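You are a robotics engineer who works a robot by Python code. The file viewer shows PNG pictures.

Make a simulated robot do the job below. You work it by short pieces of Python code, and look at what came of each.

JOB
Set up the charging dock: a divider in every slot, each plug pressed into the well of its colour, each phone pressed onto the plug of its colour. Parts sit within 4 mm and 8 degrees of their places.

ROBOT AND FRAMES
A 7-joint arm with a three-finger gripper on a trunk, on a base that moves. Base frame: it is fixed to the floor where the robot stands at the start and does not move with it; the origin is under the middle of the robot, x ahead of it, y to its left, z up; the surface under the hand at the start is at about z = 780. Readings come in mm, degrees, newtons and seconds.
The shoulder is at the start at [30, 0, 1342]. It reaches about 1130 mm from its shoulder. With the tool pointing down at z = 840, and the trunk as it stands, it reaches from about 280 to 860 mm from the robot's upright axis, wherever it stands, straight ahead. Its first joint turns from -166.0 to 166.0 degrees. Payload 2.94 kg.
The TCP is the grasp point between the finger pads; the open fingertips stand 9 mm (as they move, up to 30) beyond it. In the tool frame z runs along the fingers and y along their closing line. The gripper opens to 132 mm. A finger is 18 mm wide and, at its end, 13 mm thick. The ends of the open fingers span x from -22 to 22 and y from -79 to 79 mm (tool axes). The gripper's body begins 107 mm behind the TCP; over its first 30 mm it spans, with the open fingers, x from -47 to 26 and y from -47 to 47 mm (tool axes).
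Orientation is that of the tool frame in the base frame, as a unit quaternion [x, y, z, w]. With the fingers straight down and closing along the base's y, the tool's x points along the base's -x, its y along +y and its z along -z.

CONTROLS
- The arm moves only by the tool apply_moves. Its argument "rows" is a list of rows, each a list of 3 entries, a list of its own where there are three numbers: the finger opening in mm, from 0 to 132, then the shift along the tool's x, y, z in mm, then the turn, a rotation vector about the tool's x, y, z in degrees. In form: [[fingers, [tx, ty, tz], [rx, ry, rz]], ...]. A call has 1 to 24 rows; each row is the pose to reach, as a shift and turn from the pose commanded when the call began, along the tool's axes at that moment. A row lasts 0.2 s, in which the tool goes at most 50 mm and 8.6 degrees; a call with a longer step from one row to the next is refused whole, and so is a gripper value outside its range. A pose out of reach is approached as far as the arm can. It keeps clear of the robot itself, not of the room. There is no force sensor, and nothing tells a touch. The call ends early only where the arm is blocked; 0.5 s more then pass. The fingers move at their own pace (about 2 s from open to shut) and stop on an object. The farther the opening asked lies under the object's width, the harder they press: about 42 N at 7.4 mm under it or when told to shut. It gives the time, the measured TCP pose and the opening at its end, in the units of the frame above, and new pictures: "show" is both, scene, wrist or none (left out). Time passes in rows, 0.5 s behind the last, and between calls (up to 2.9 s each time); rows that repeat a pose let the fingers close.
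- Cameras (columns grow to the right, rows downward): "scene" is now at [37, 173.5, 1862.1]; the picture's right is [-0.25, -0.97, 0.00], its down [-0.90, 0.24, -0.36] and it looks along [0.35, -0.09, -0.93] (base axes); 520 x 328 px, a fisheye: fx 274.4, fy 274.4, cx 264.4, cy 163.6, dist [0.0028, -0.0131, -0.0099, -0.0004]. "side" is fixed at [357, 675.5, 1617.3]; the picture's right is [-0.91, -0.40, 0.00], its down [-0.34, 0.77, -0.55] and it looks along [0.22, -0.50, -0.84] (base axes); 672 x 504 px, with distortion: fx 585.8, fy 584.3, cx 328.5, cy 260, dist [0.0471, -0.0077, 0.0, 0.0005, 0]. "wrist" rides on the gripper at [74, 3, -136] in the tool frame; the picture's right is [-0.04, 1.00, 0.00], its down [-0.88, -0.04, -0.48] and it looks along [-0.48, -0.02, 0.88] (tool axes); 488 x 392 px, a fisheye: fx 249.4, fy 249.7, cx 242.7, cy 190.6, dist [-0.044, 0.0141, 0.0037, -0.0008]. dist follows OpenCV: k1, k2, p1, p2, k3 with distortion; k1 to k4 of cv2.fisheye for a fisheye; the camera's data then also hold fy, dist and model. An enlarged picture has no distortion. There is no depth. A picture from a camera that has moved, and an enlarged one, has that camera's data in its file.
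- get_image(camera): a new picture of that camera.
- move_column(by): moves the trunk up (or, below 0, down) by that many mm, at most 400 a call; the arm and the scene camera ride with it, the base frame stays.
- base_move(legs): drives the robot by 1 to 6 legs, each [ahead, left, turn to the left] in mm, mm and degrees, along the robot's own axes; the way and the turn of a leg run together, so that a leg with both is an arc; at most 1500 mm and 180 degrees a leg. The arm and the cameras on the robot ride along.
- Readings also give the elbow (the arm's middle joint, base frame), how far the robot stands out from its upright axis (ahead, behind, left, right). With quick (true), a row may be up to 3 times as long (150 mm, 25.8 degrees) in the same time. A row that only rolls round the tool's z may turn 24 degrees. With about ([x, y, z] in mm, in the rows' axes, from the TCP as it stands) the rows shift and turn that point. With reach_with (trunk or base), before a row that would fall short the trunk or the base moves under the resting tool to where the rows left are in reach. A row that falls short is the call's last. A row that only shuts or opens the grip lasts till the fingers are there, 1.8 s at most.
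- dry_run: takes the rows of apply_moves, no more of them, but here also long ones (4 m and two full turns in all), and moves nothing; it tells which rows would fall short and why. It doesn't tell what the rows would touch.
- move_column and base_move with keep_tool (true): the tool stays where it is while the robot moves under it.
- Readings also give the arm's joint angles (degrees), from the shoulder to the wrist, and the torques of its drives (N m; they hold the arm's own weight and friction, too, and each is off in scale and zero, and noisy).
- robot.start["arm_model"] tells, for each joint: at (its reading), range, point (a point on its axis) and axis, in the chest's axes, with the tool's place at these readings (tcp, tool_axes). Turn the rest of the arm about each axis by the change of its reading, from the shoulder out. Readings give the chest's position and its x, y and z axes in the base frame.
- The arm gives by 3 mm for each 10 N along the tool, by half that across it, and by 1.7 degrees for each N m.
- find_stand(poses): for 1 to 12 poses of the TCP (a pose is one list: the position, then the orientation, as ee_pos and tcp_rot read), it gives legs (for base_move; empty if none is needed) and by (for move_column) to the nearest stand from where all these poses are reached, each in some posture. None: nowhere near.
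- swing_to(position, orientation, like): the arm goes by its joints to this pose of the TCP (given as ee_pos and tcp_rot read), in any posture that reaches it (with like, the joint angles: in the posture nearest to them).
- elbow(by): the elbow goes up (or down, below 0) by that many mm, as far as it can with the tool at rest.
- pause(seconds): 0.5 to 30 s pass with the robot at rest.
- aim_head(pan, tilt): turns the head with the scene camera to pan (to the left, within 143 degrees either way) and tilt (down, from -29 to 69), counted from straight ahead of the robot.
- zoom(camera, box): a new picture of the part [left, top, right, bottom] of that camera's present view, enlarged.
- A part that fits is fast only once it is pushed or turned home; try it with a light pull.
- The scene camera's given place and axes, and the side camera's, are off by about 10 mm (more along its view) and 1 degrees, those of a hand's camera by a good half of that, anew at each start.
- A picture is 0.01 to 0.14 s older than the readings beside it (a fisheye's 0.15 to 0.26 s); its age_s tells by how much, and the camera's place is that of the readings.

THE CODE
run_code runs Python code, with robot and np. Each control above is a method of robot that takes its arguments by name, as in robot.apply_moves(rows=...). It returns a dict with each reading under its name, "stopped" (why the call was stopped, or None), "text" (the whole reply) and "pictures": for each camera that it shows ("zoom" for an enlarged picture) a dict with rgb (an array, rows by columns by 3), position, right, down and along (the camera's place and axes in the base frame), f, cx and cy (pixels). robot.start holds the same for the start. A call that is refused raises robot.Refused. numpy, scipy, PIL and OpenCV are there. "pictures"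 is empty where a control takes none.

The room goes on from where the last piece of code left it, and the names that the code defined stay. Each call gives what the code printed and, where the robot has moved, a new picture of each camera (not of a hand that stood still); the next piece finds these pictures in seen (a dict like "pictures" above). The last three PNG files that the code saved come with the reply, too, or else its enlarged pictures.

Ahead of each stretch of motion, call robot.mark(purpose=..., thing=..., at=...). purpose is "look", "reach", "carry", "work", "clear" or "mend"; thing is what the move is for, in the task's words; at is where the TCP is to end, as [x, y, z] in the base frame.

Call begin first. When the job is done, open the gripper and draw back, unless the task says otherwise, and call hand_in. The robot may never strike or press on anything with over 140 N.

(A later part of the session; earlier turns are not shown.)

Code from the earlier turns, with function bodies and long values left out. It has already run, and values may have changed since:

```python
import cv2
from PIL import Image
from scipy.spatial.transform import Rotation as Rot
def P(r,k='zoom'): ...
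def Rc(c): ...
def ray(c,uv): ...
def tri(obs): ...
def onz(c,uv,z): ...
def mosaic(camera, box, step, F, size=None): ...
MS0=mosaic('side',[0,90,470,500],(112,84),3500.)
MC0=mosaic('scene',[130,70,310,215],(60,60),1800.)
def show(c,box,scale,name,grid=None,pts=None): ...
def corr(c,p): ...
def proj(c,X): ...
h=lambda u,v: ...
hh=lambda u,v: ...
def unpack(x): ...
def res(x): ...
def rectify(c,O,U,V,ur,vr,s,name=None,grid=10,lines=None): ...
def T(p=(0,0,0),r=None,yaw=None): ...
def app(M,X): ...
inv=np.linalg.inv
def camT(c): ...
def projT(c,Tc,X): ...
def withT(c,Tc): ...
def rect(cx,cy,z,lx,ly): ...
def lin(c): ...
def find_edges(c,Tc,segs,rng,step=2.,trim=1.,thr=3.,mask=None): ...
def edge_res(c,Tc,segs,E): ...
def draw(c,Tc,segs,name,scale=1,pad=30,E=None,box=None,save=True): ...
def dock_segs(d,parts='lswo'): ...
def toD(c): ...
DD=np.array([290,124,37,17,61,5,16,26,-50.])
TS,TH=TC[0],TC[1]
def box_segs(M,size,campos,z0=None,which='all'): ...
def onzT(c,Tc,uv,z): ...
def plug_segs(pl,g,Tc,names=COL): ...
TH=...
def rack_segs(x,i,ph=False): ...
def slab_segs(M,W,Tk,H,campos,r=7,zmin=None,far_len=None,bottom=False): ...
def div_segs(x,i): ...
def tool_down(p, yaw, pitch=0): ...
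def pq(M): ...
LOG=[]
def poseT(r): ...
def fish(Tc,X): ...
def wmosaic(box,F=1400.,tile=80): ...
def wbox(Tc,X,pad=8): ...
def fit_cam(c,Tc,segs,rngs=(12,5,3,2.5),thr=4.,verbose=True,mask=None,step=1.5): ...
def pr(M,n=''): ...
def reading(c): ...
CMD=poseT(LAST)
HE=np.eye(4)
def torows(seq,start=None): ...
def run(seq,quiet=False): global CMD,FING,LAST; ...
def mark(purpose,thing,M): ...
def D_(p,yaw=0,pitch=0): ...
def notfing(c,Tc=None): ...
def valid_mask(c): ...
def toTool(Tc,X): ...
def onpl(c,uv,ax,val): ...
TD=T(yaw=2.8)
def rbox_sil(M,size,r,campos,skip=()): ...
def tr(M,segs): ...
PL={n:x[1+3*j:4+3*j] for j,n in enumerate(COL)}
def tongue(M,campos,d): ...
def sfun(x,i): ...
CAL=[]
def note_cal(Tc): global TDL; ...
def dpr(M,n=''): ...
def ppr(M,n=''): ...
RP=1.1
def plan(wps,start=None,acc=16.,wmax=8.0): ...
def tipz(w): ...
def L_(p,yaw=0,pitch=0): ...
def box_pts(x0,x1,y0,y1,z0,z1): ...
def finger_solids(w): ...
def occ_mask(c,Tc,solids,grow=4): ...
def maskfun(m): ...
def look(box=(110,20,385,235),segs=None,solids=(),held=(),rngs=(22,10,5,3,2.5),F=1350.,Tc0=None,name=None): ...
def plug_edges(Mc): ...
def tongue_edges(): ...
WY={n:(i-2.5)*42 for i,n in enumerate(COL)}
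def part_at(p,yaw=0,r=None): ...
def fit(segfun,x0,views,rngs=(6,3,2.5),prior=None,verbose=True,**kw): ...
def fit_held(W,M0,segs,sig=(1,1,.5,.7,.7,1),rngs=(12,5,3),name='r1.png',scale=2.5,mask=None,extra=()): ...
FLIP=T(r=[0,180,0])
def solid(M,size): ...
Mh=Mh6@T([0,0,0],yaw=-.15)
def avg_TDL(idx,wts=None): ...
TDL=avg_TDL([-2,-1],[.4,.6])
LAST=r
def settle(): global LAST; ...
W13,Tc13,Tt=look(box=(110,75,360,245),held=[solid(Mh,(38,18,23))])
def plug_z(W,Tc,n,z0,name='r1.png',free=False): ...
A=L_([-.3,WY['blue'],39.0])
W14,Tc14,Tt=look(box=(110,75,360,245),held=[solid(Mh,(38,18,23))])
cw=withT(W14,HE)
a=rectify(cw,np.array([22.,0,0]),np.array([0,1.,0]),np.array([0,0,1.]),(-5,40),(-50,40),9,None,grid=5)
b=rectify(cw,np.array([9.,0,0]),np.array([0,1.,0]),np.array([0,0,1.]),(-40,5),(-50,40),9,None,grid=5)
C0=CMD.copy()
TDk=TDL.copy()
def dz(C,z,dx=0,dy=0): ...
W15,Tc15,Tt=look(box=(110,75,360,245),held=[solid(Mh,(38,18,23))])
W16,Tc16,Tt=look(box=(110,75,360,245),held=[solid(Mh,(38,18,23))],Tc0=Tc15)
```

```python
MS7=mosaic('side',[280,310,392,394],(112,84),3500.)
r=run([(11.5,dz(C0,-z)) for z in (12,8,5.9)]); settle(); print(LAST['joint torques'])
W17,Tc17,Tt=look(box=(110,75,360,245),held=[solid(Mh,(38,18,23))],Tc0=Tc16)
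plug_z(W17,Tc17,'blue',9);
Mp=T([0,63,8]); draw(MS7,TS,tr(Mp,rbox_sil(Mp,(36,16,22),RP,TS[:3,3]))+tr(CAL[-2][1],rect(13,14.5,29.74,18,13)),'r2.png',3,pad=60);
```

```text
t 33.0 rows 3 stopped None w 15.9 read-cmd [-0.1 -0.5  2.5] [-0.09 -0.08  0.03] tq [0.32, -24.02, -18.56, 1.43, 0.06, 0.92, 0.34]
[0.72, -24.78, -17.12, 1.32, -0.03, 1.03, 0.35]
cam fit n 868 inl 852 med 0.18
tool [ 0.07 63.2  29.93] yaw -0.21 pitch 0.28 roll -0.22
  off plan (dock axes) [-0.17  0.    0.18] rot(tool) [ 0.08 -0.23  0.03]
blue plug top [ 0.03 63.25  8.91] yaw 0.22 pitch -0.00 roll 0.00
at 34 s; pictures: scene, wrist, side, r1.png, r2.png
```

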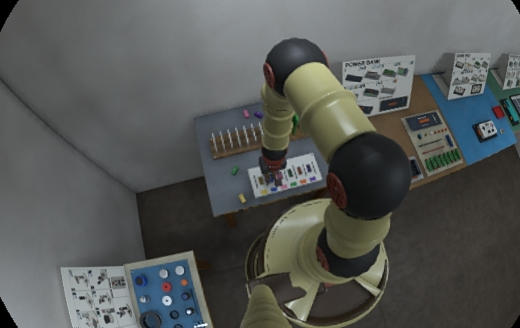

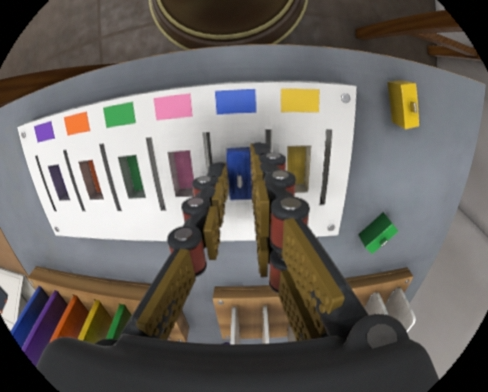

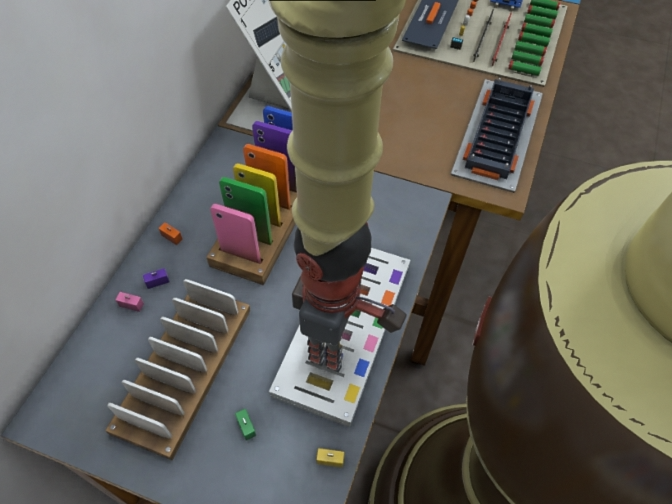

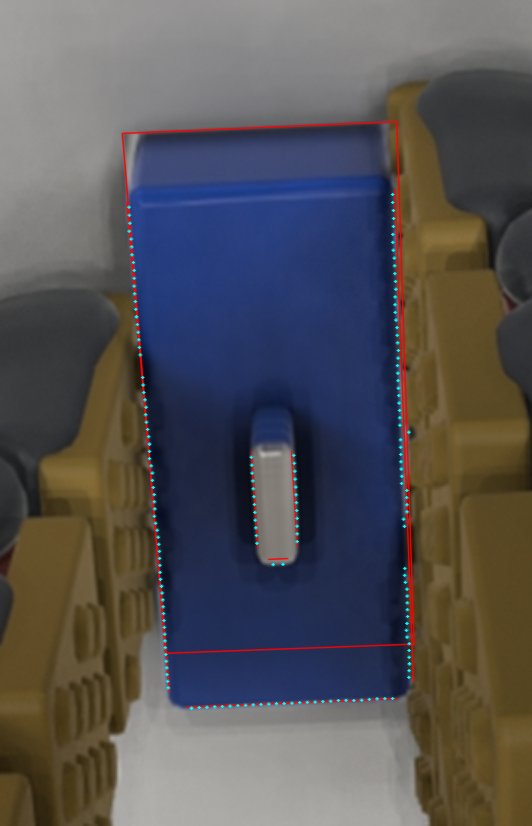

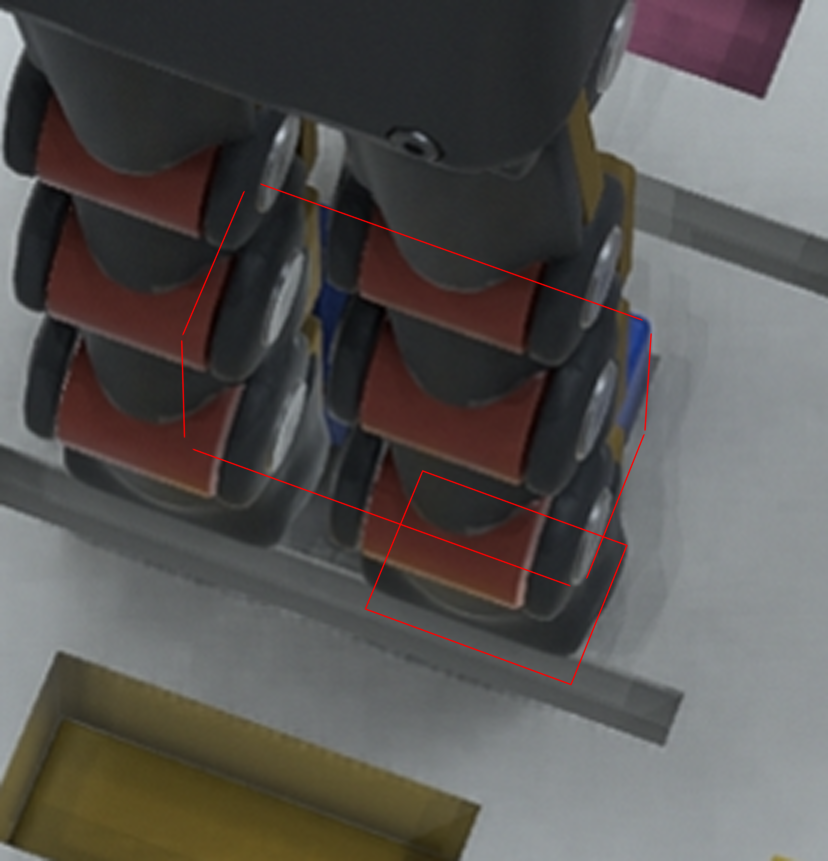

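```python
Tt=CAL[-2][1]; cs=withT(MS7,inv(Tt)@TS); cw=withT(W16,HE)
outs=[]
for x in (23.3,):
    a=rectify(cs,np.array([x,0,0]),np.array([0,1.,0]),np.array([0,0,1.]),(5,35),(-65,35),10,None,grid=5)
    b=rectify(cw,np.array([x,0,0]),np.array([0,1.,0]),np.array([0,0,1.]),(5,35),(-65,35),10,None,grid=5)
    outs+=[a,b]
Image.fromarray(np.hstack(outs)).save('r1.png')
g=np.array([[23.3,20.8,-2.],[23.3,20.8,-28],[23.3,20.8,-52]])
us=projT(MS7,inv(Tt)@TS,g); uw=projT(W16,HE,g); print(us,uw)
show(MS7,[us[:,0].min()-110,us[:,1].min()-30,us[:,0].max()+40,us[:,1].max()+60],5,'r2.png',grid=10,pts=us)
show(W16,[uw[:,0].min()-130,uw[:,1].min()-90,uw[:,0].max()+90,uw[:,1].max()+60],2.2,'r3.png',grid=20,pts=uw)
```

```text
[[356.89 331.94]
 [359.32 287.77]
 [361.68 244.83]] [[1065.33  596.51]
 [1098.75  703.74]
 [1144.39  850.2 ]]
at 34 s; pictures: r1.png, r2.png, r3.png
```

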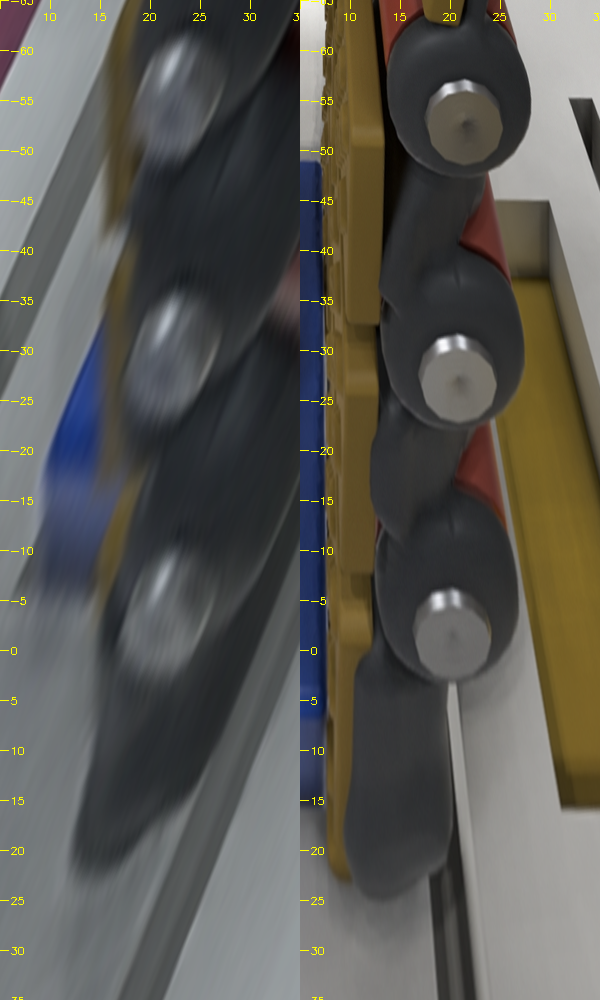

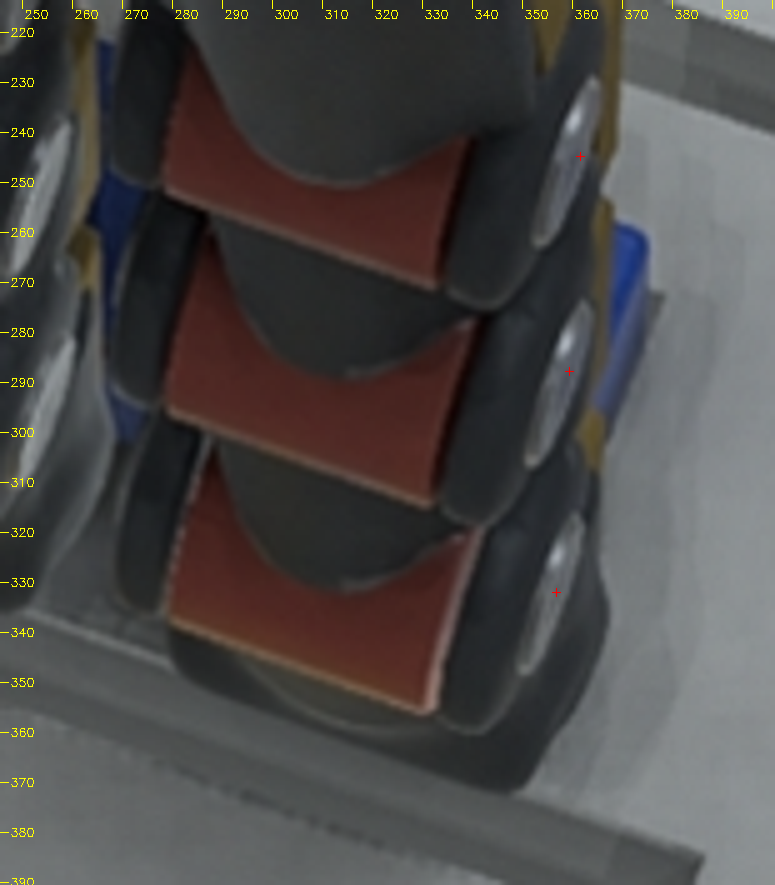

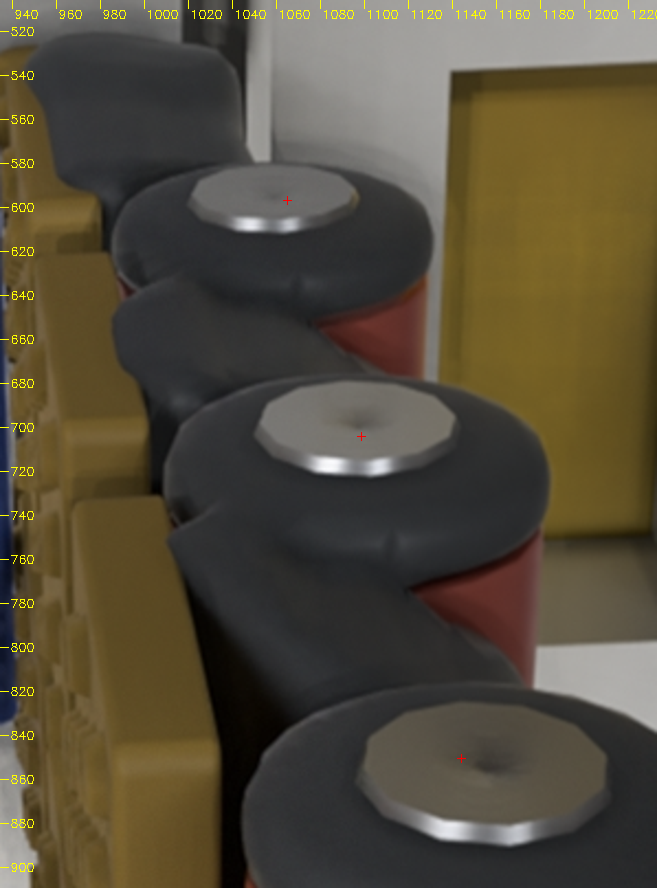

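```python
GOOD=[CAL[5],CAL[10],CAL[11]]
for C,Tt_ in GOOD: dpr(Tt_)
def local_TD(p,last=2.):
    """dock pose in the commanded frame near p, from the settled and unloaded measurements"""
    Tp=tool_down(p,0); w=np.array([1/(30**2+np.sum((t[:3,3]-p)**2))**1.5 for _,t in GOOD]); w/=w.sum()
    Cs=[C@inv(t)@Tp for C,t in GOOD]
    # carry only the offsets, not the lever of a local tilt
    off=sum(wi*(C[:3,3]-app(TD,t[:3,3])) for wi,(C,t) in zip(w,GOOD))
    Rm=Rot.from_matrix([C[:3,:3]@t[:3,:3].T for C,t in GOOD]).mean(w).as_matrix()
    X=np.eye(4); X[:3,:3]=Rm; X[:3,3]=app(TD,p)+off-Rm@np.array(p,float); return X
def at(M):
    """commanded pose for a tool pose given in the dock frame"""
    return local_TD(M[:3,3])@M
def look(box=(110,75,360,245),segs=None,solids=(),held=(),rngs=(22,10,5,3,2.5),F=1350.,Tc0=None,loaded=False):
    global TDL
    settle(); W=wmosaic(box,F=F); Tp=inv(TDL)@CMD
    Tc=Tp@HE if Tc0 is None else Tc0
    segs=dock_segs(DD) if segs is None else segs
    m=occ_mask(W,HE,finger_solids(LAST['width'])+list(held))|occ_mask(W,Tc,solids,8)
    Tc,E,s=fit_cam(W,Tc,segs,rngs=rngs,mask=maskfun(m))
    Tt=Tc@inv(HE); dpr(Tt,'tool'); D=inv(Tp)@Tt; CAL.append((CMD.copy(),Tt.copy()))
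    print('  off plan (dock axes)',(Tt[:3,3]-Tp[:3,3]).round(2),'rot(tool)',Rot.from_matrix(D[:3,:3]).as_rotvec(degrees=True).round(2))
    if not loaded: TDL=CMD@inv(Tt); GOOD.append(CAL[-1])
    W['Tc']=Tc; W['E']=E; W['segs']=segs
    return W,Tc,Tt
def checkplan(seq,nmax,Mpart=None,show_=True):
    if show_:
        for f,M in seq: (dpr(inv(TDL)@M,'%5.1f'%f) if Mpart is None else ppr(inv(TDL)@M@Mpart,'%5.1f'%f))
    assert len(seq)<=nmax,len(seq)
    return seq
def plug_pose(n): return T([*PL[n][:2],-2],yaw=PL[n][2])
def seated(names): return [solid(T([0,WY[n],15]),(37,17,15)) for n in names]
DONE=['blue']
Hd=plug_pose('yellow')@tool_down([0,0,40],0); TDL=local_TD(Hd[:3,3])
mark('clear','blue plug',at(tool_down([0,63,55],0)))
run([(24,CMD)])
mark('reach','yellow plug',at(plug_pose('yellow')@tool_down([0,0,14],0)))
seq=checkplan(plan([dict(M=at(tool_down([0,63,60],0)),r=14),dict(M=at(plug_pose('yellow')@tool_down([0,0,58],0)),r=14),dict(M=at(Hd))]),10)
run(seq)
W,Tc,Tt=look(box=(60,60,300,250),solids=seated(DONE))
Mb=plug_pose('yellow')
draw(W,Tc,W['segs']+tr(Mb,rbox_sil(Mb,(36,16,22),RP,Tc[:3,3])),'r1.png',.7,E=W['E'],box=[0,0,W['rgb'].shape[1],W['rgb'].shape[0]]);
```

```text
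[  28.82 -171.54   11.01] yaw 1.04 pitch -0.12 roll 0.41
 [-1.09 62.62 30.73] yaw -0.16 pitch -0.14 roll 0.65
 [-0.78 62.85 30.29] yaw -0.18 pitch -0.17 roll 0.53
t 34.4 rows 1 stopped None w 24.6 read-cmd [ 0.2 -0.  -0.5] [ 0.03 -0.2   0.03] tq [-0.04, -23.73, -18.87, -1.1, 0.06, -0.17, 0.26]
 24.0 [-0.06 63.13 40.05] yaw -0.02 pitch 0.01 roll -0.04
 24.0 [-2.65 70.65 58.78] yaw 0.69 pitch -0.01 roll 0.00
 24.0 [-16.14 105.24  58.6 ] yaw 4.33 pitch -0.01 roll 0.00
 24.0 [-32.27 146.55  57.43] yaw 8.58 pitch -0.00 roll 0.00
 24.0 [-45.8  181.18  56.45] yaw 12.15 pitch -0.00 roll 0.00
 24.0 [-51.87 196.67  45.43] yaw 13.76 pitch 0.00 roll -0.00
 24.0 [-51.97 196.9   38.  ] yaw 13.76 pitch -0.00 roll 0.00
t 36.3 rows 7 stopped None w 24.6 read-cmd [ 2.4 -1.  -1.7] [0.03 0.24 0.02] tq [0.05, -23.09, -19.15, -1.73, 0.11, -0.01, 0.36]
cam fit n 643 inl 580 med 0.19
tool [-53.56 197.13  37.52] yaw 13.60 pitch -0.19 roll -0.19
  off plan (dock axes) [-1.58  0.24 -0.48] rot(tool) [0.19 0.19 0.16]
at 37 s; pictures: scene, wrist, side, r1.png
```

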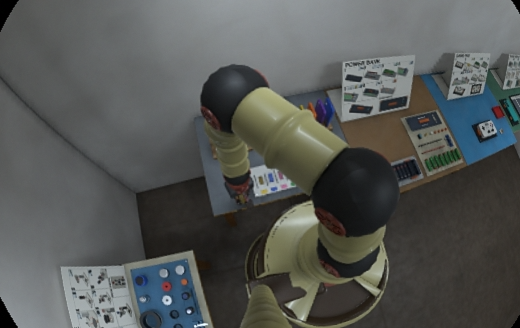

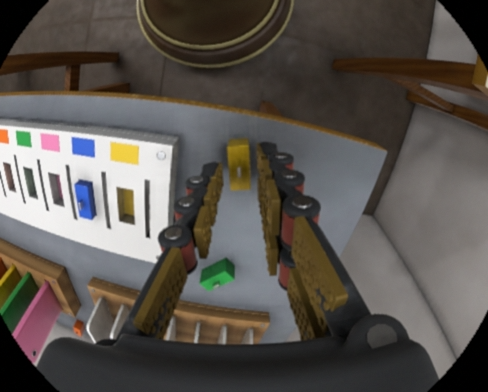

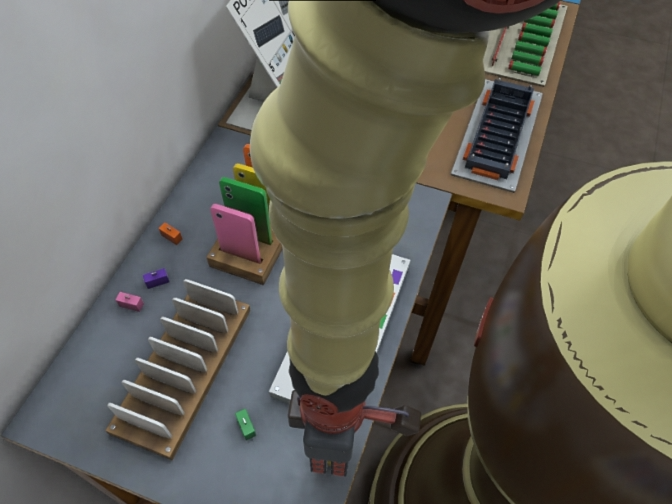

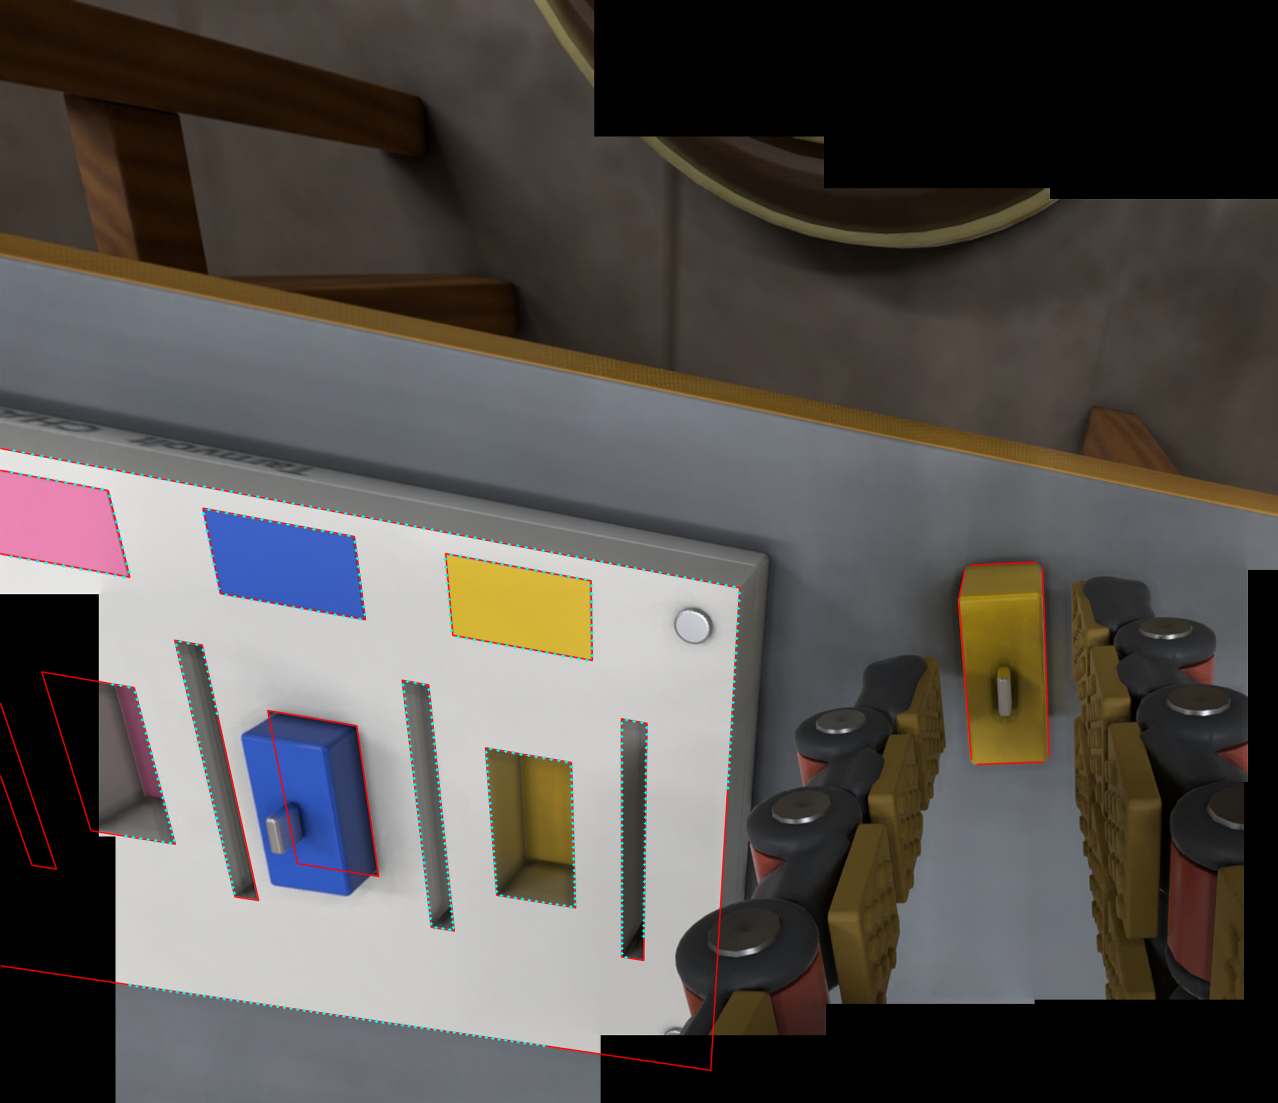

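```python
WY1,TcY1=W,Tc
def plug_multi(n,views,z0=8.5,name=None):
    M0=T([0,WY[n],z0])
    ss=[[q for q in rbox_sil(M0,(36,16,22),RP,t[:3,3]) if min(q[0][2],q[1][2])>-3] for c,t,k_ in views]
    x,Es=fit(lambda x,i:tr(M0@T(x[:3],yaw=x[3]),ss[i]),np.zeros(4),views,rngs=(8,4,3),prior=lambda y:.5*y/np.array([1,1,5,2]),trim=.3,step=.5,verbose=False)
    M=M0@T(x[:3],yaw=x[3]); ppr(M,n+' plug top')
    if name: draw(views[0][0],views[0][1],tr(M,ss[0]),name,3,E=Es[0],pad=60)
plug_multi('blue',[(W,Tc,1),(W17,Tc17,1)],name='r1.png')
xx,Es=fit(lambda x,i:tr(Mb@T(x[:3],yaw=x[3]),rbox_sil(Mb,(36,16,22),RP,Tc[:3,3])),np.zeros(4),[(W,Tc,1)],rngs=(6,3),prior=lambda y:2*y/np.array([2,2,.1,2]),trim=.5,step=.7)
```

```text
blue plug top [-0.26 63.29  9.44] yaw -0.04 pitch -0.00 roll 0.00
[ 0.1  -0.15 -0.01 -0.04] n [186] med 0.3
at 37 s; pictures: r1.png
```

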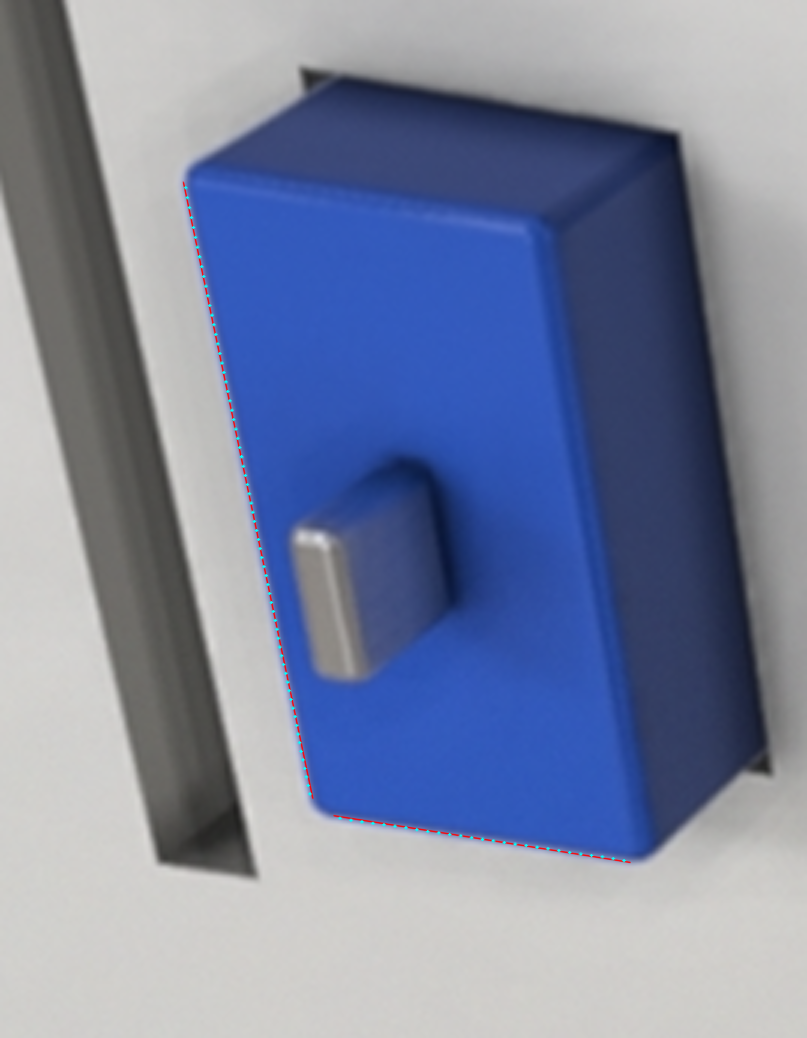

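```python
cw=withT(WY1,TcY1)
a=rectify(cw,np.array([0,105-8.5,0.]),np.array([1.,0,0]),np.array([0,0,1.]),(-22,22),(3,-19),22,None,grid=2)
cw3=withT(W13,Tc13)
b=rectify(cw3,np.array([0,21-8.5,0.]),np.array([1.,0,0]),np.array([0,0,1.]),(-22,22),(3,-19),22,None,grid=2)
Image.fromarray(np.vstack([a,b])).save('r1.png')
a=rectify(cw,np.array([0,63+8.,0.]),np.array([1.,0,0]),np.array([0,0,1.]),(-22,22),(14,-4),22,None,grid=2)
b=rectify(cw,np.array([0,63+1.2,0.]),np.array([1.,0,0]),np.array([0,0,1.]),(-22,22),(20,4),22,None,grid=2)
Image.fromarray(np.vstack([a,b])).save('r2.png')
# green plug, still on the table, from the wrist view and the fixed views
Wg=wmosaic([180,245,260,325],F=1400.); Mg=plug_pose('green')
vs=[(Wg,TcY1,1),(MS0,TS,1),(MC0,TH,.6)]
x,Es=fit(lambda x,i:tr(Mg@T(x[:3],yaw=x[3]),rbox_sil(Mg,(36,16,x[4]),RP,vs[i][1][:3,3])),[0,0,0,0,22],vs,rngs=(6,3),trim=.5,step=.7)
Mg2=Mg@T(x[:3],yaw=x[3]); ppr(Mg2)
draw(Wg,TcY1,tr(Mg2,rbox_sil(Mg,(36,16,x[4]),RP,TcY1[:3,3])),'r3.png',3);
```

```text
[ 0.31  0.41 -0.59  1.68 22.62] n [178, 147, 175] med 0.25
 [ 75.88 196.8   -2.59] yaw -43.04 pitch -0.00 roll 0.00
at 37 s; pictures: r1.png, r2.png, r3.png
```

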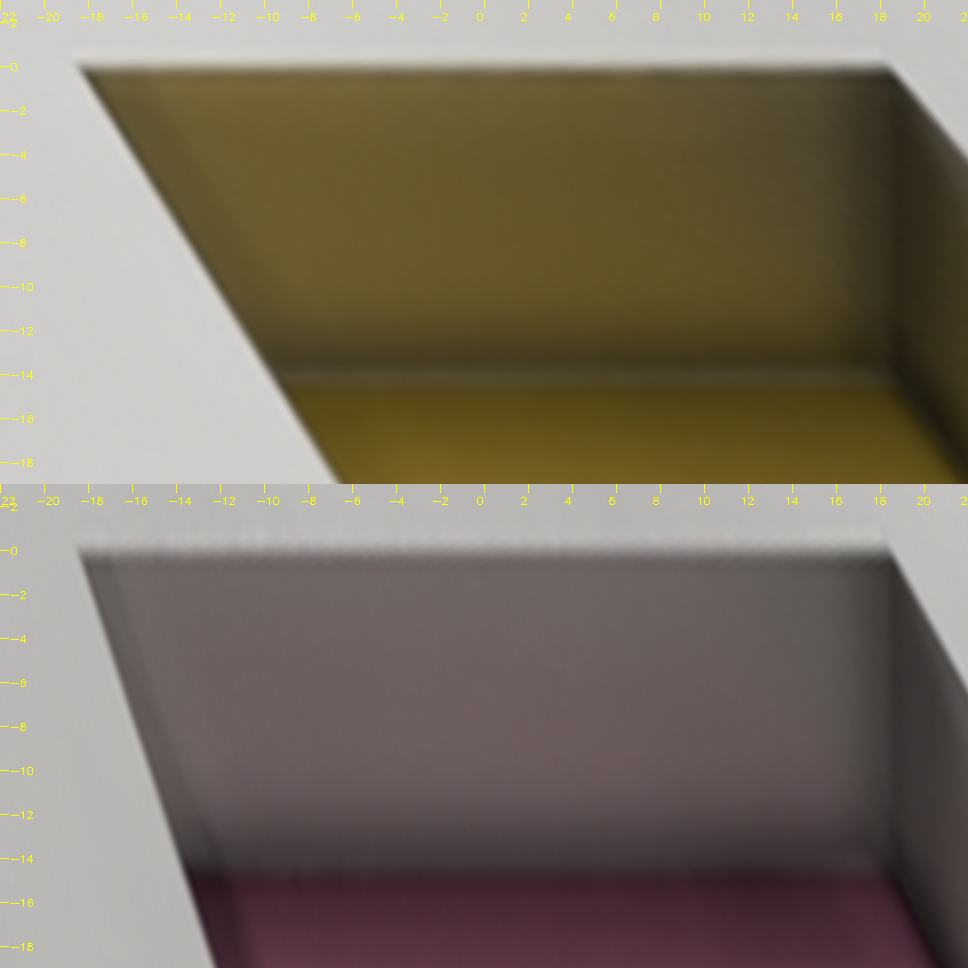

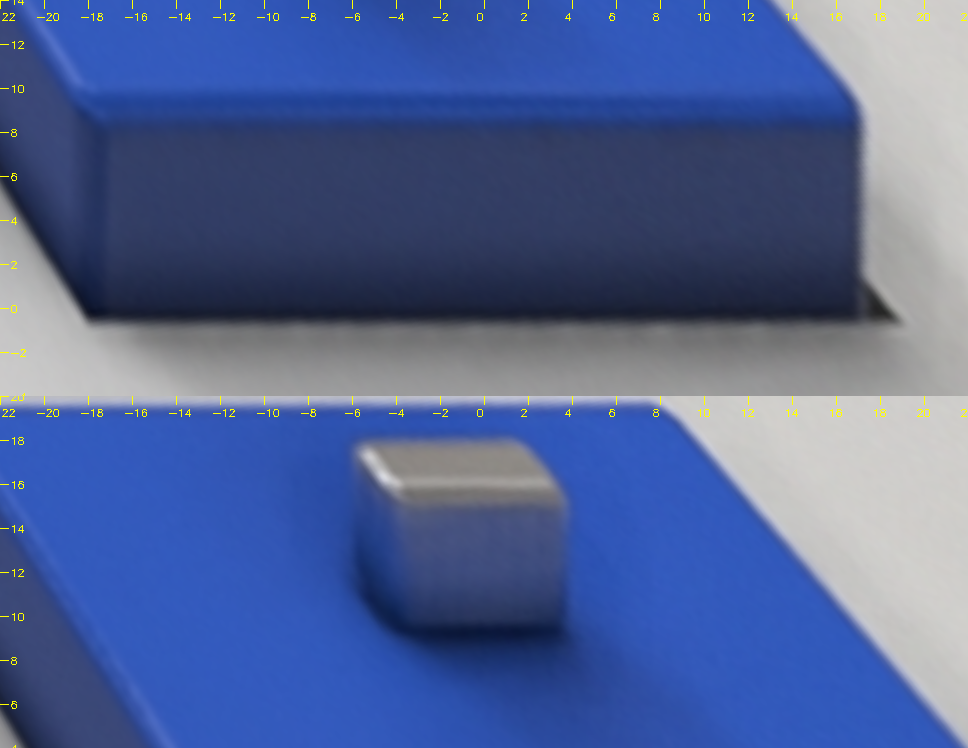

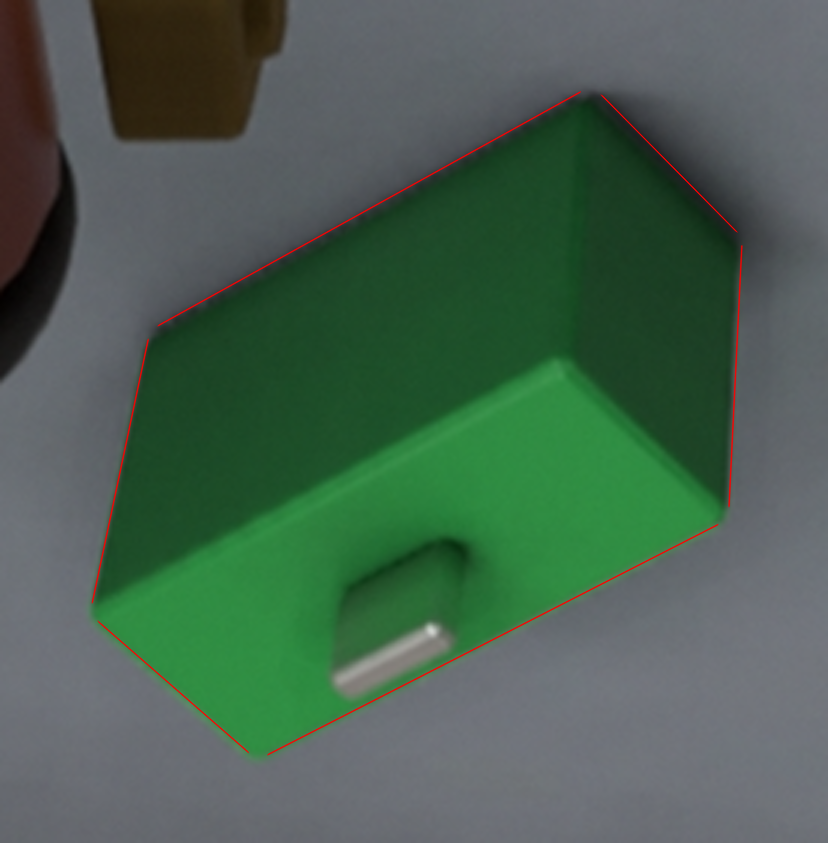

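```python
def refine_plug(n,W,Tc,name=None):
    Mb=plug_pose(n)
    xx,Es=fit(lambda x,i:tr(Mb@T([x[0],x[1],0],yaw=x[2]),rbox_sil(Mb,(36,16,22),RP,Tc[:3,3])),np.zeros(3),[(W,Tc,1)],rngs=(10,5,3),trim=.5,step=.7)
    M=Mb@T([xx[0],xx[1],0],yaw=xx[2])
    if name: draw(W,Tc,tr(M,rbox_sil(M,(36,16,22),RP,Tc[:3,3])),name,2,E=Es[0],pad=150)
    return M
Mb=refine_plug('yellow',WY1,TcY1)
GP=tool_down([0,0,14.3],0)
G=TDL@Mb@GP; Mh=inv(GP)@T([0,0,.3])
run(checkplan(plan([dict(M=G,v=14)],acc=10),5)+[(13,G)])
assert 14.5<LAST['width']<17.5
n='yellow'; Gd=inv(TDL)@G
Hd=T([0,WY[n],22+8])@inv(Mh)
mark('carry',n+' plug',at(T([0,WY[n],17])@inv(Mh)))
seq=plan([dict(M=TDL@T([0,0,46])@Gd,r=18),dict(M=at(T([0,0,14])@Hd),r=12),dict(M=at(Hd),v=20)])
TDL=local_TD(Hd[:3,3]); run(checkplan(seq,10,Mh))
def look_plug(n,Mh,sig=(1,1,.2,.5,.2,1),loaded=False,name='r1.png'):
    W,Tc,Tt=look(held=[solid(Mh,(38,18,23))],solids=seated(DONE),loaded=loaded)
    Mh=fit_held(W,Mh,plug_edges(Mh)+tongue_edges()[:2],sig=sig,extra=tr(inv(Tt),rect(0,WY[n],0,37,17)),name=name,scale=1.8)
    ppr(FLIP@Mh,'plug in hand'); ppr(Tt@Mh@T([0,0,-22]),'plug bottom in dock'); return W,Tt,Mh
W,Tt,Mh=look_plug(n,Mh)
```

```text
[ 0.1  -0.15 -0.04] n [186] med 0.3
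 24.0 [-53.34 197.09  34.32] yaw 13.62 pitch -0.16 roll -0.16
 24.0 [-52.7  196.96  24.91] yaw 13.66 pitch -0.09 roll -0.09
 24.0 [-52.06 196.82  15.5 ] yaw 13.71 pitch -0.02 roll -0.02
 24.0 [-51.84 196.78  12.3 ] yaw 13.72 pitch -0.00 roll 0.00
t 39.6 rows 5 stopped None w 16.0 read-cmd [-0.1  0.9 -0.6] [0.25 0.21 0.25] tq [-0.02, -22.66, -18.13, -1.23, 0.05, -0.06, 0.34]
 13.0 [-50.46 196.58   5.22] yaw 13.88 pitch 0.19 roll 0.18
 13.0 [-50.5  196.5   24.14] yaw 13.88 pitch 0.19 roll 0.18
 13.0 [-42.18 181.29  44.76] yaw 11.59 pitch 0.15 roll 0.15
 13.0 [-22.74 146.17  44.42] yaw 6.25 pitch 0.08 roll 0.09
 13.0 [ -7.47 118.58  44.14] yaw 2.07 pitch 0.03 roll 0.03
 13.0 [ -0.2  105.4   36.27] yaw 0.00 pitch 0.00 roll 0.00
 13.0 [  0. 105.  30.] yaw -0.00 pitch -0.00 roll 0.00
t 41.3 rows 7 stopped None w 16.0 read-cmd [ 0.2  1.4 -0.1] [ 0.09 -0.1  -0.05] tq [0.24, -25.09, -19.52, -1.65, -0.06, -0.09, 0.34]
cam fit n 661 inl 643 med 0.15
tool [  1.04 105.32  42.93] yaw -0.03 pitch 0.25 roll -0.26
  off plan (dock axes) [ 1.04  0.32 -1.07] rot(tool) [ 0.26 -0.25  0.03]
[-0.84 -0.   -0.04 -0.29  0.    0.86] n [239] med 0.86
plug in hand [ -0.84  -0.   -14.04] yaw 0.86 pitch -0.00 roll -0.29
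plug bottom in dock [  0.35 105.05   6.9 ] yaw 0.84 pitch 0.24 roll -0.56
at 42 s; pictures: scene, wrist, side, r1.png
```

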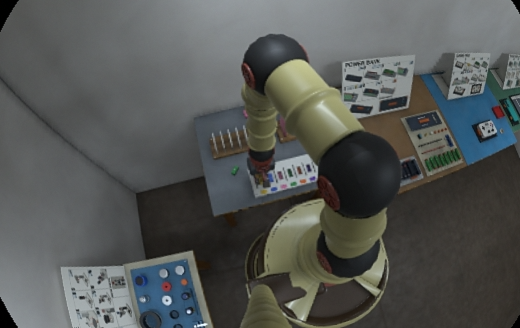

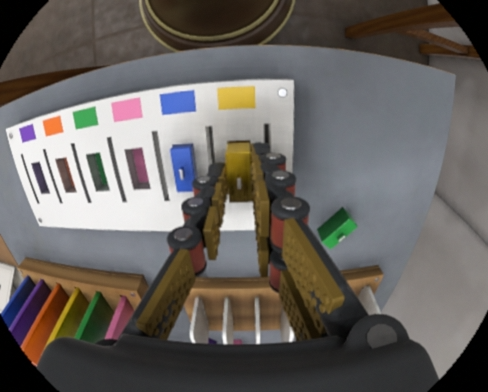

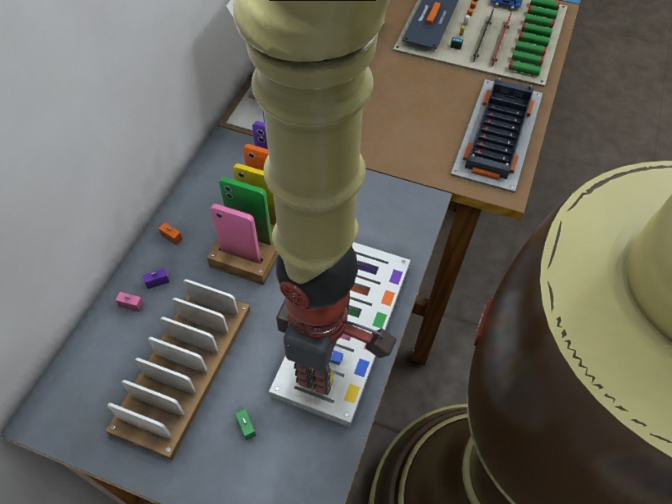

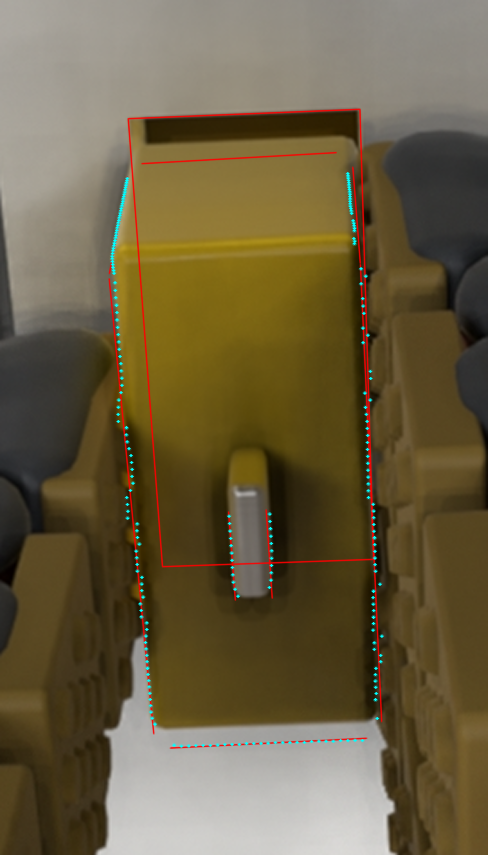

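```python
def edge_score(c,Tc,segs,cap=14.):
    im=lin(c); tot=[]
    for a,b in segs:
        a=np.array(a);b=np.array(b); X=a+np.linspace(.1,.9,12)[:,None]*(b-a); U=projT(c,Tc,X); d=U[-1]-U[0]; d/=np.linalg.norm(d); N=np.array([-d[1],d[0]])
        p=[cv2.remap(im,(U+s_*N)[None,:,0].astype(np.float32),(U+s_*N)[None,:,1].astype(np.float32),cv2.INTER_LINEAR)[0] for s_ in (-1.5,1.5)]
        tot.append(np.sqrt(np.median(np.linalg.norm(p[1]-p[0],axis=1))))
    return float(np.sum(tot))
def held_plug(W,Mh,n,sig=(.7,.7,.25,.4,.25,.7),name='r1.png'):
    Tt=W['Tc']@inv(HE)
    cross=[s for s in plug_edges(Mh) if abs(s[0][1]-s[1][1])>5]+[tongue_edges()[2]]+[((-17.8,-6,-.4),(-17.8,6,-.4))]
    xs=np.arange(-4,4.01,.1); sc_=[edge_score(W,HE,tr(Mh@T([x,0,0]),cross)) for x in xs]; x=xs[int(np.argmax(sc_))]; print('x search',round(x,2))
    Mh=Mh@T([x,0,0])
    Mh=fit_held(W,Mh,plug_edges(Mh)+tongue_edges()[:2],sig=sig,rngs=(5,3,3),extra=tr(inv(Tt),rect(0,WY[n],0,37,17)),name=name,scale=1.8)
    ppr(FLIP@Mh,'plug in hand'); ppr(Tt@Mh@T([0,0,-22]),'plug bottom in dock'); return Mh
Mh=held_plug(W,inv(GP)@T([0,0,.3]),n)
def stats(L):
    for C,Tt_ in L:
        D=inv(TD)@C; print(Tt_[:3,3].round(1),'actual-cmd',(Tt_[:3,3]-D[:3,3]).round(2),Rot.from_matrix(Tt_[:3,:3]@D[:3,:3].T).as_rotvec(degrees=True).round(2))
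stats(GOOD)
for C,r_ in LOG[-6:]: print(r_['time'],(inv(TD)@poseT(r_))[:3,3]-(inv(TD)@C)[:3,3],r_['joint angles'])
```

```text
x search -2.2
[ 0.08  0.09 -0.23 -0.04 -0.04  0.22] n [268] med 0.59
plug in hand [ -2.12   0.09 -14.23] yaw 0.22 pitch 0.04 roll -0.04
plug bottom in dock [ -0.91 105.23   6.7 ] yaw 0.19 pitch 0.28 roll -0.30
[  28.8 -171.5   11. ] actual-cmd [1.69 1.98 0.09] [ 0.04  0.41 -0.13]
[-1.1 62.6 30.7] actual-cmd [0.83 1.3  0.1 ] [-0.02  0.09  0.09]
[-0.8 62.9 30.3] actual-cmd [1.09 1.35 0.66] [0.09 0.14 0.13]
[-53.6 197.1  37.5] actual-cmd [-0.61  1.58 -0.11] [-0.19  0.27 -0.06]
[  1.  105.3  42.9] actual-cmd [ 1.91  1.67 -0.71] [-0.23 -0.12  0.08]
31.6 [ 0.26 -0.59  8.46] [-8.6, 23.1, 64.8, 92.0, 24.9, -0.1, -18.5]
33.0 [ 0.14 -0.52 -2.54] [-8.6, 21.7, 66.2, 91.8, 24.7, -0.2, -18.3]
34.4 [-0.23 -0.    0.46] [-8.7, 22.0, 65.2, 92.8, 24.8, -0.5, -18.3]
36.3 [-2.1  -1.49  1.67] [-32.2, 20.1, 66.5, 93.4, 28.8, -0.1, -12.6]
39.6 [-0.12  0.9   0.59] [-32.1, 21.7, 70.8, 87.5, 28.6, -0.5, -12.5]
41.3 [-0.16  1.36  0.05] [-15.2, 23.7, 60.2, 95.8, 26.0, -0.2, -13.1]
at 42 s; pictures: r1.png
```

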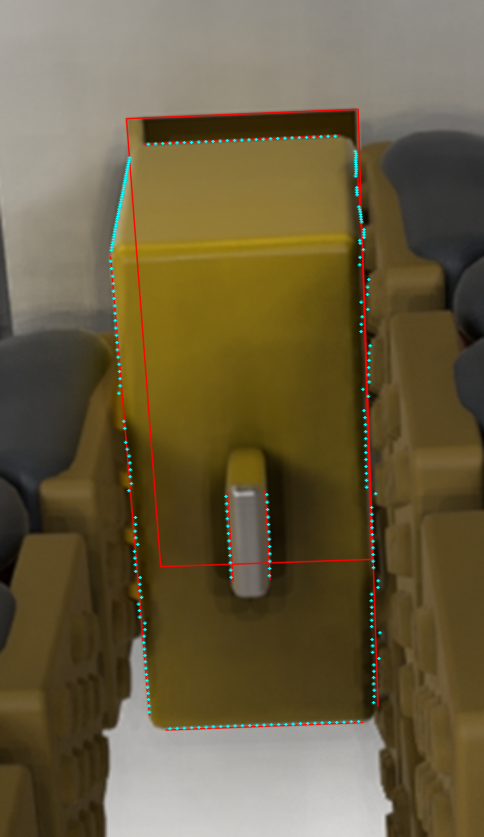

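```python
def TD_off(off,rot=(0,0,0),p=(0,0,0)):
    """dock pose in the commanded frame, given actual-cmd offset and rotation error at point p"""
    E_=T(p)@T(off,rot)@T(-np.array(p,float)); return TD@inv(E_)
def err_of(C,Tt_):
    D=inv(TD)@C; return np.r_[Tt_[:3,3]-D[:3,3],Rot.from_matrix(Tt_[:3,:3]@D[:3,:3].T).as_rotvec(degrees=True)]
NOM=np.array([1.05,1.4,.1,0,.1,.08])
def blend(w=.35):
    global TDL
    C,Tt_=GOOD[-1]; e=err_of(C,Tt_); e2=w*e+(1-w)*NOM; print('error now',e,'used',e2); TDL=TD_off(e2[:3],e2[3:],Tt_[:3,3])
blend()
seq=[(13,part_at([0,WY[n],22+z])) for z in (4,1.5,0,-1.5,-3.2,-5)]
run(seq)
W,Tc,Tt=look(held=[solid(Mh,(38,18,23))],solids=seated(DONE),loaded=True); ppr(Tt@Mh@T([0,0,-22]),'plug bottom in dock'); print(err_of(*CAL[-1]))
draw(W,HE,tr(Mh,plug_edges(Mh))+tr(inv(Tt),rect(0,WY[n],0,37,17)),'r1.png',1.8,pad=60);
```

```text
error now [ 1.91  1.67 -0.71 -0.23 -0.12  0.08] used [ 1.35  1.49 -0.18 -0.08  0.02  0.08]
t 43.7 rows 6 stopped None w 16.0 read-cmd [-0.4 -0.7 -1.2] [0.23 0.22 0.21] tq [0.0, -24.17, -17.91, -1.25, -0.13, -0.01, 0.32]
cam fit n 603 inl 588 med 0.14
tool [  2.08 105.11  31.39] yaw -0.31 pitch -0.10 roll -0.27
  off plan (dock axes) [-0.05  0.22  0.16] rot(tool) [0.31 0.06 0.09]
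plug bottom in dock [ -0.08 105.03  -4.84] yaw -0.09 pitch -0.06 roll -0.31
[ 1.31  1.69 -0.02 -0.39  0.08 -0.01]
at 44 s; pictures: scene, wrist, side, r1.png
```

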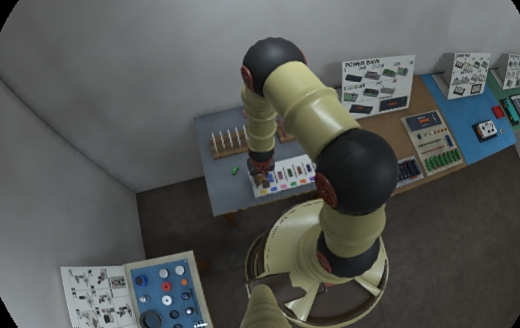

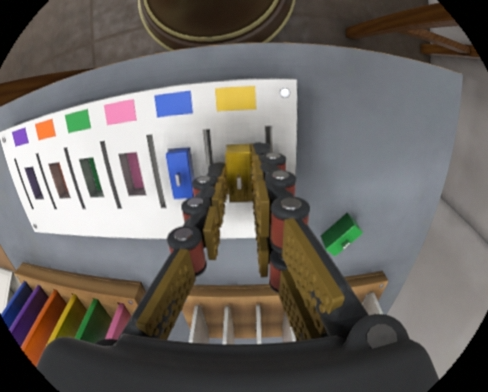

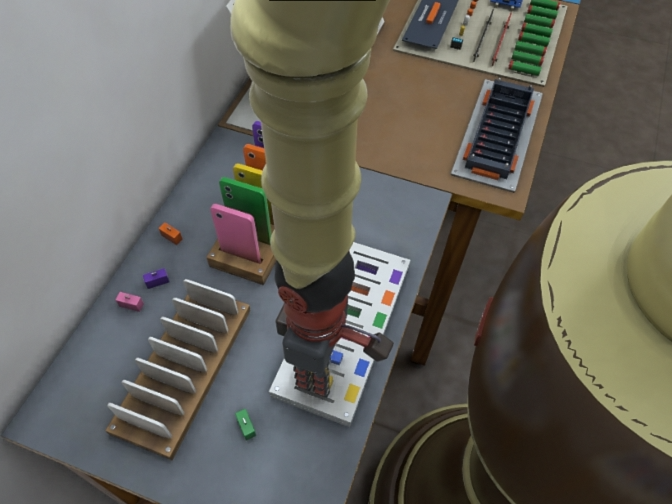

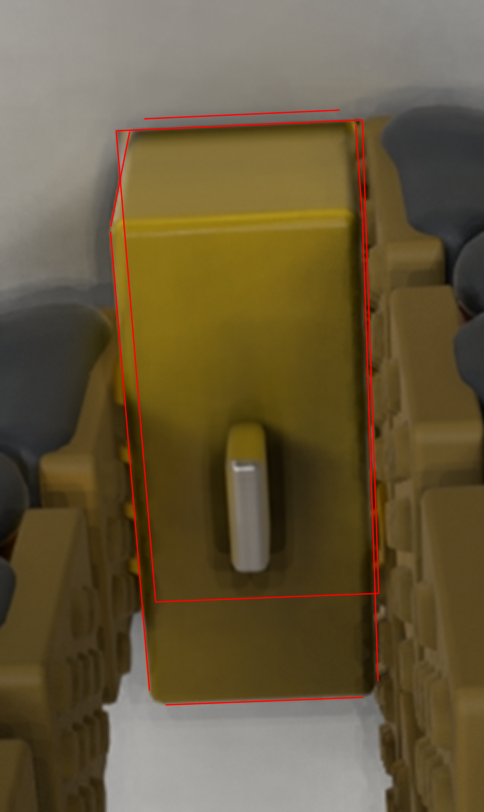

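```python
mark('work',n+' plug',L_([0,WY[n],30.5]))
A=L_([0,WY[n],40.6])
seq=[(20,CMD)]+[(20,M) for f,M in plan([dict(M=A,v=10)],acc=10)]+[(11.5,A),(11.5,A)]+[(11.5,L_([0,WY[n],z])) for z in (37.5,34,30.5,27.5,25)]
run(seq)
W,Tc,Tt=look(held=[solid(Mh,(38,18,23))],solids=seated(DONE),loaded=True,Tc0=tool_down([0,WY[n],31],0)@HE)
plug_z(W,Tc,n,8.5);
```

```text
t 47.6 rows 10 stopped None w 16.0 read-cmd [-0.5 -0.  -8.6] [-0.26  0.13  0.2 ] tq [0.93, -16.19, -13.7, -2.15, -0.11, -0.9, 0.34]
cam fit n 601 inl 584 med 0.15
tool [  0.01 105.03  32.49] yaw -0.30 pitch -0.08 roll 0.13
  off plan (dock axes) [0.01 0.03 7.49] rot(tool) [-0.13  0.08  0.3 ]
yellow plug top [  0.02 105.16   7.42] yaw 0.37 pitch -0.00 roll 0.00
at 48 s; pictures: scene, wrist, side, r1.png
```

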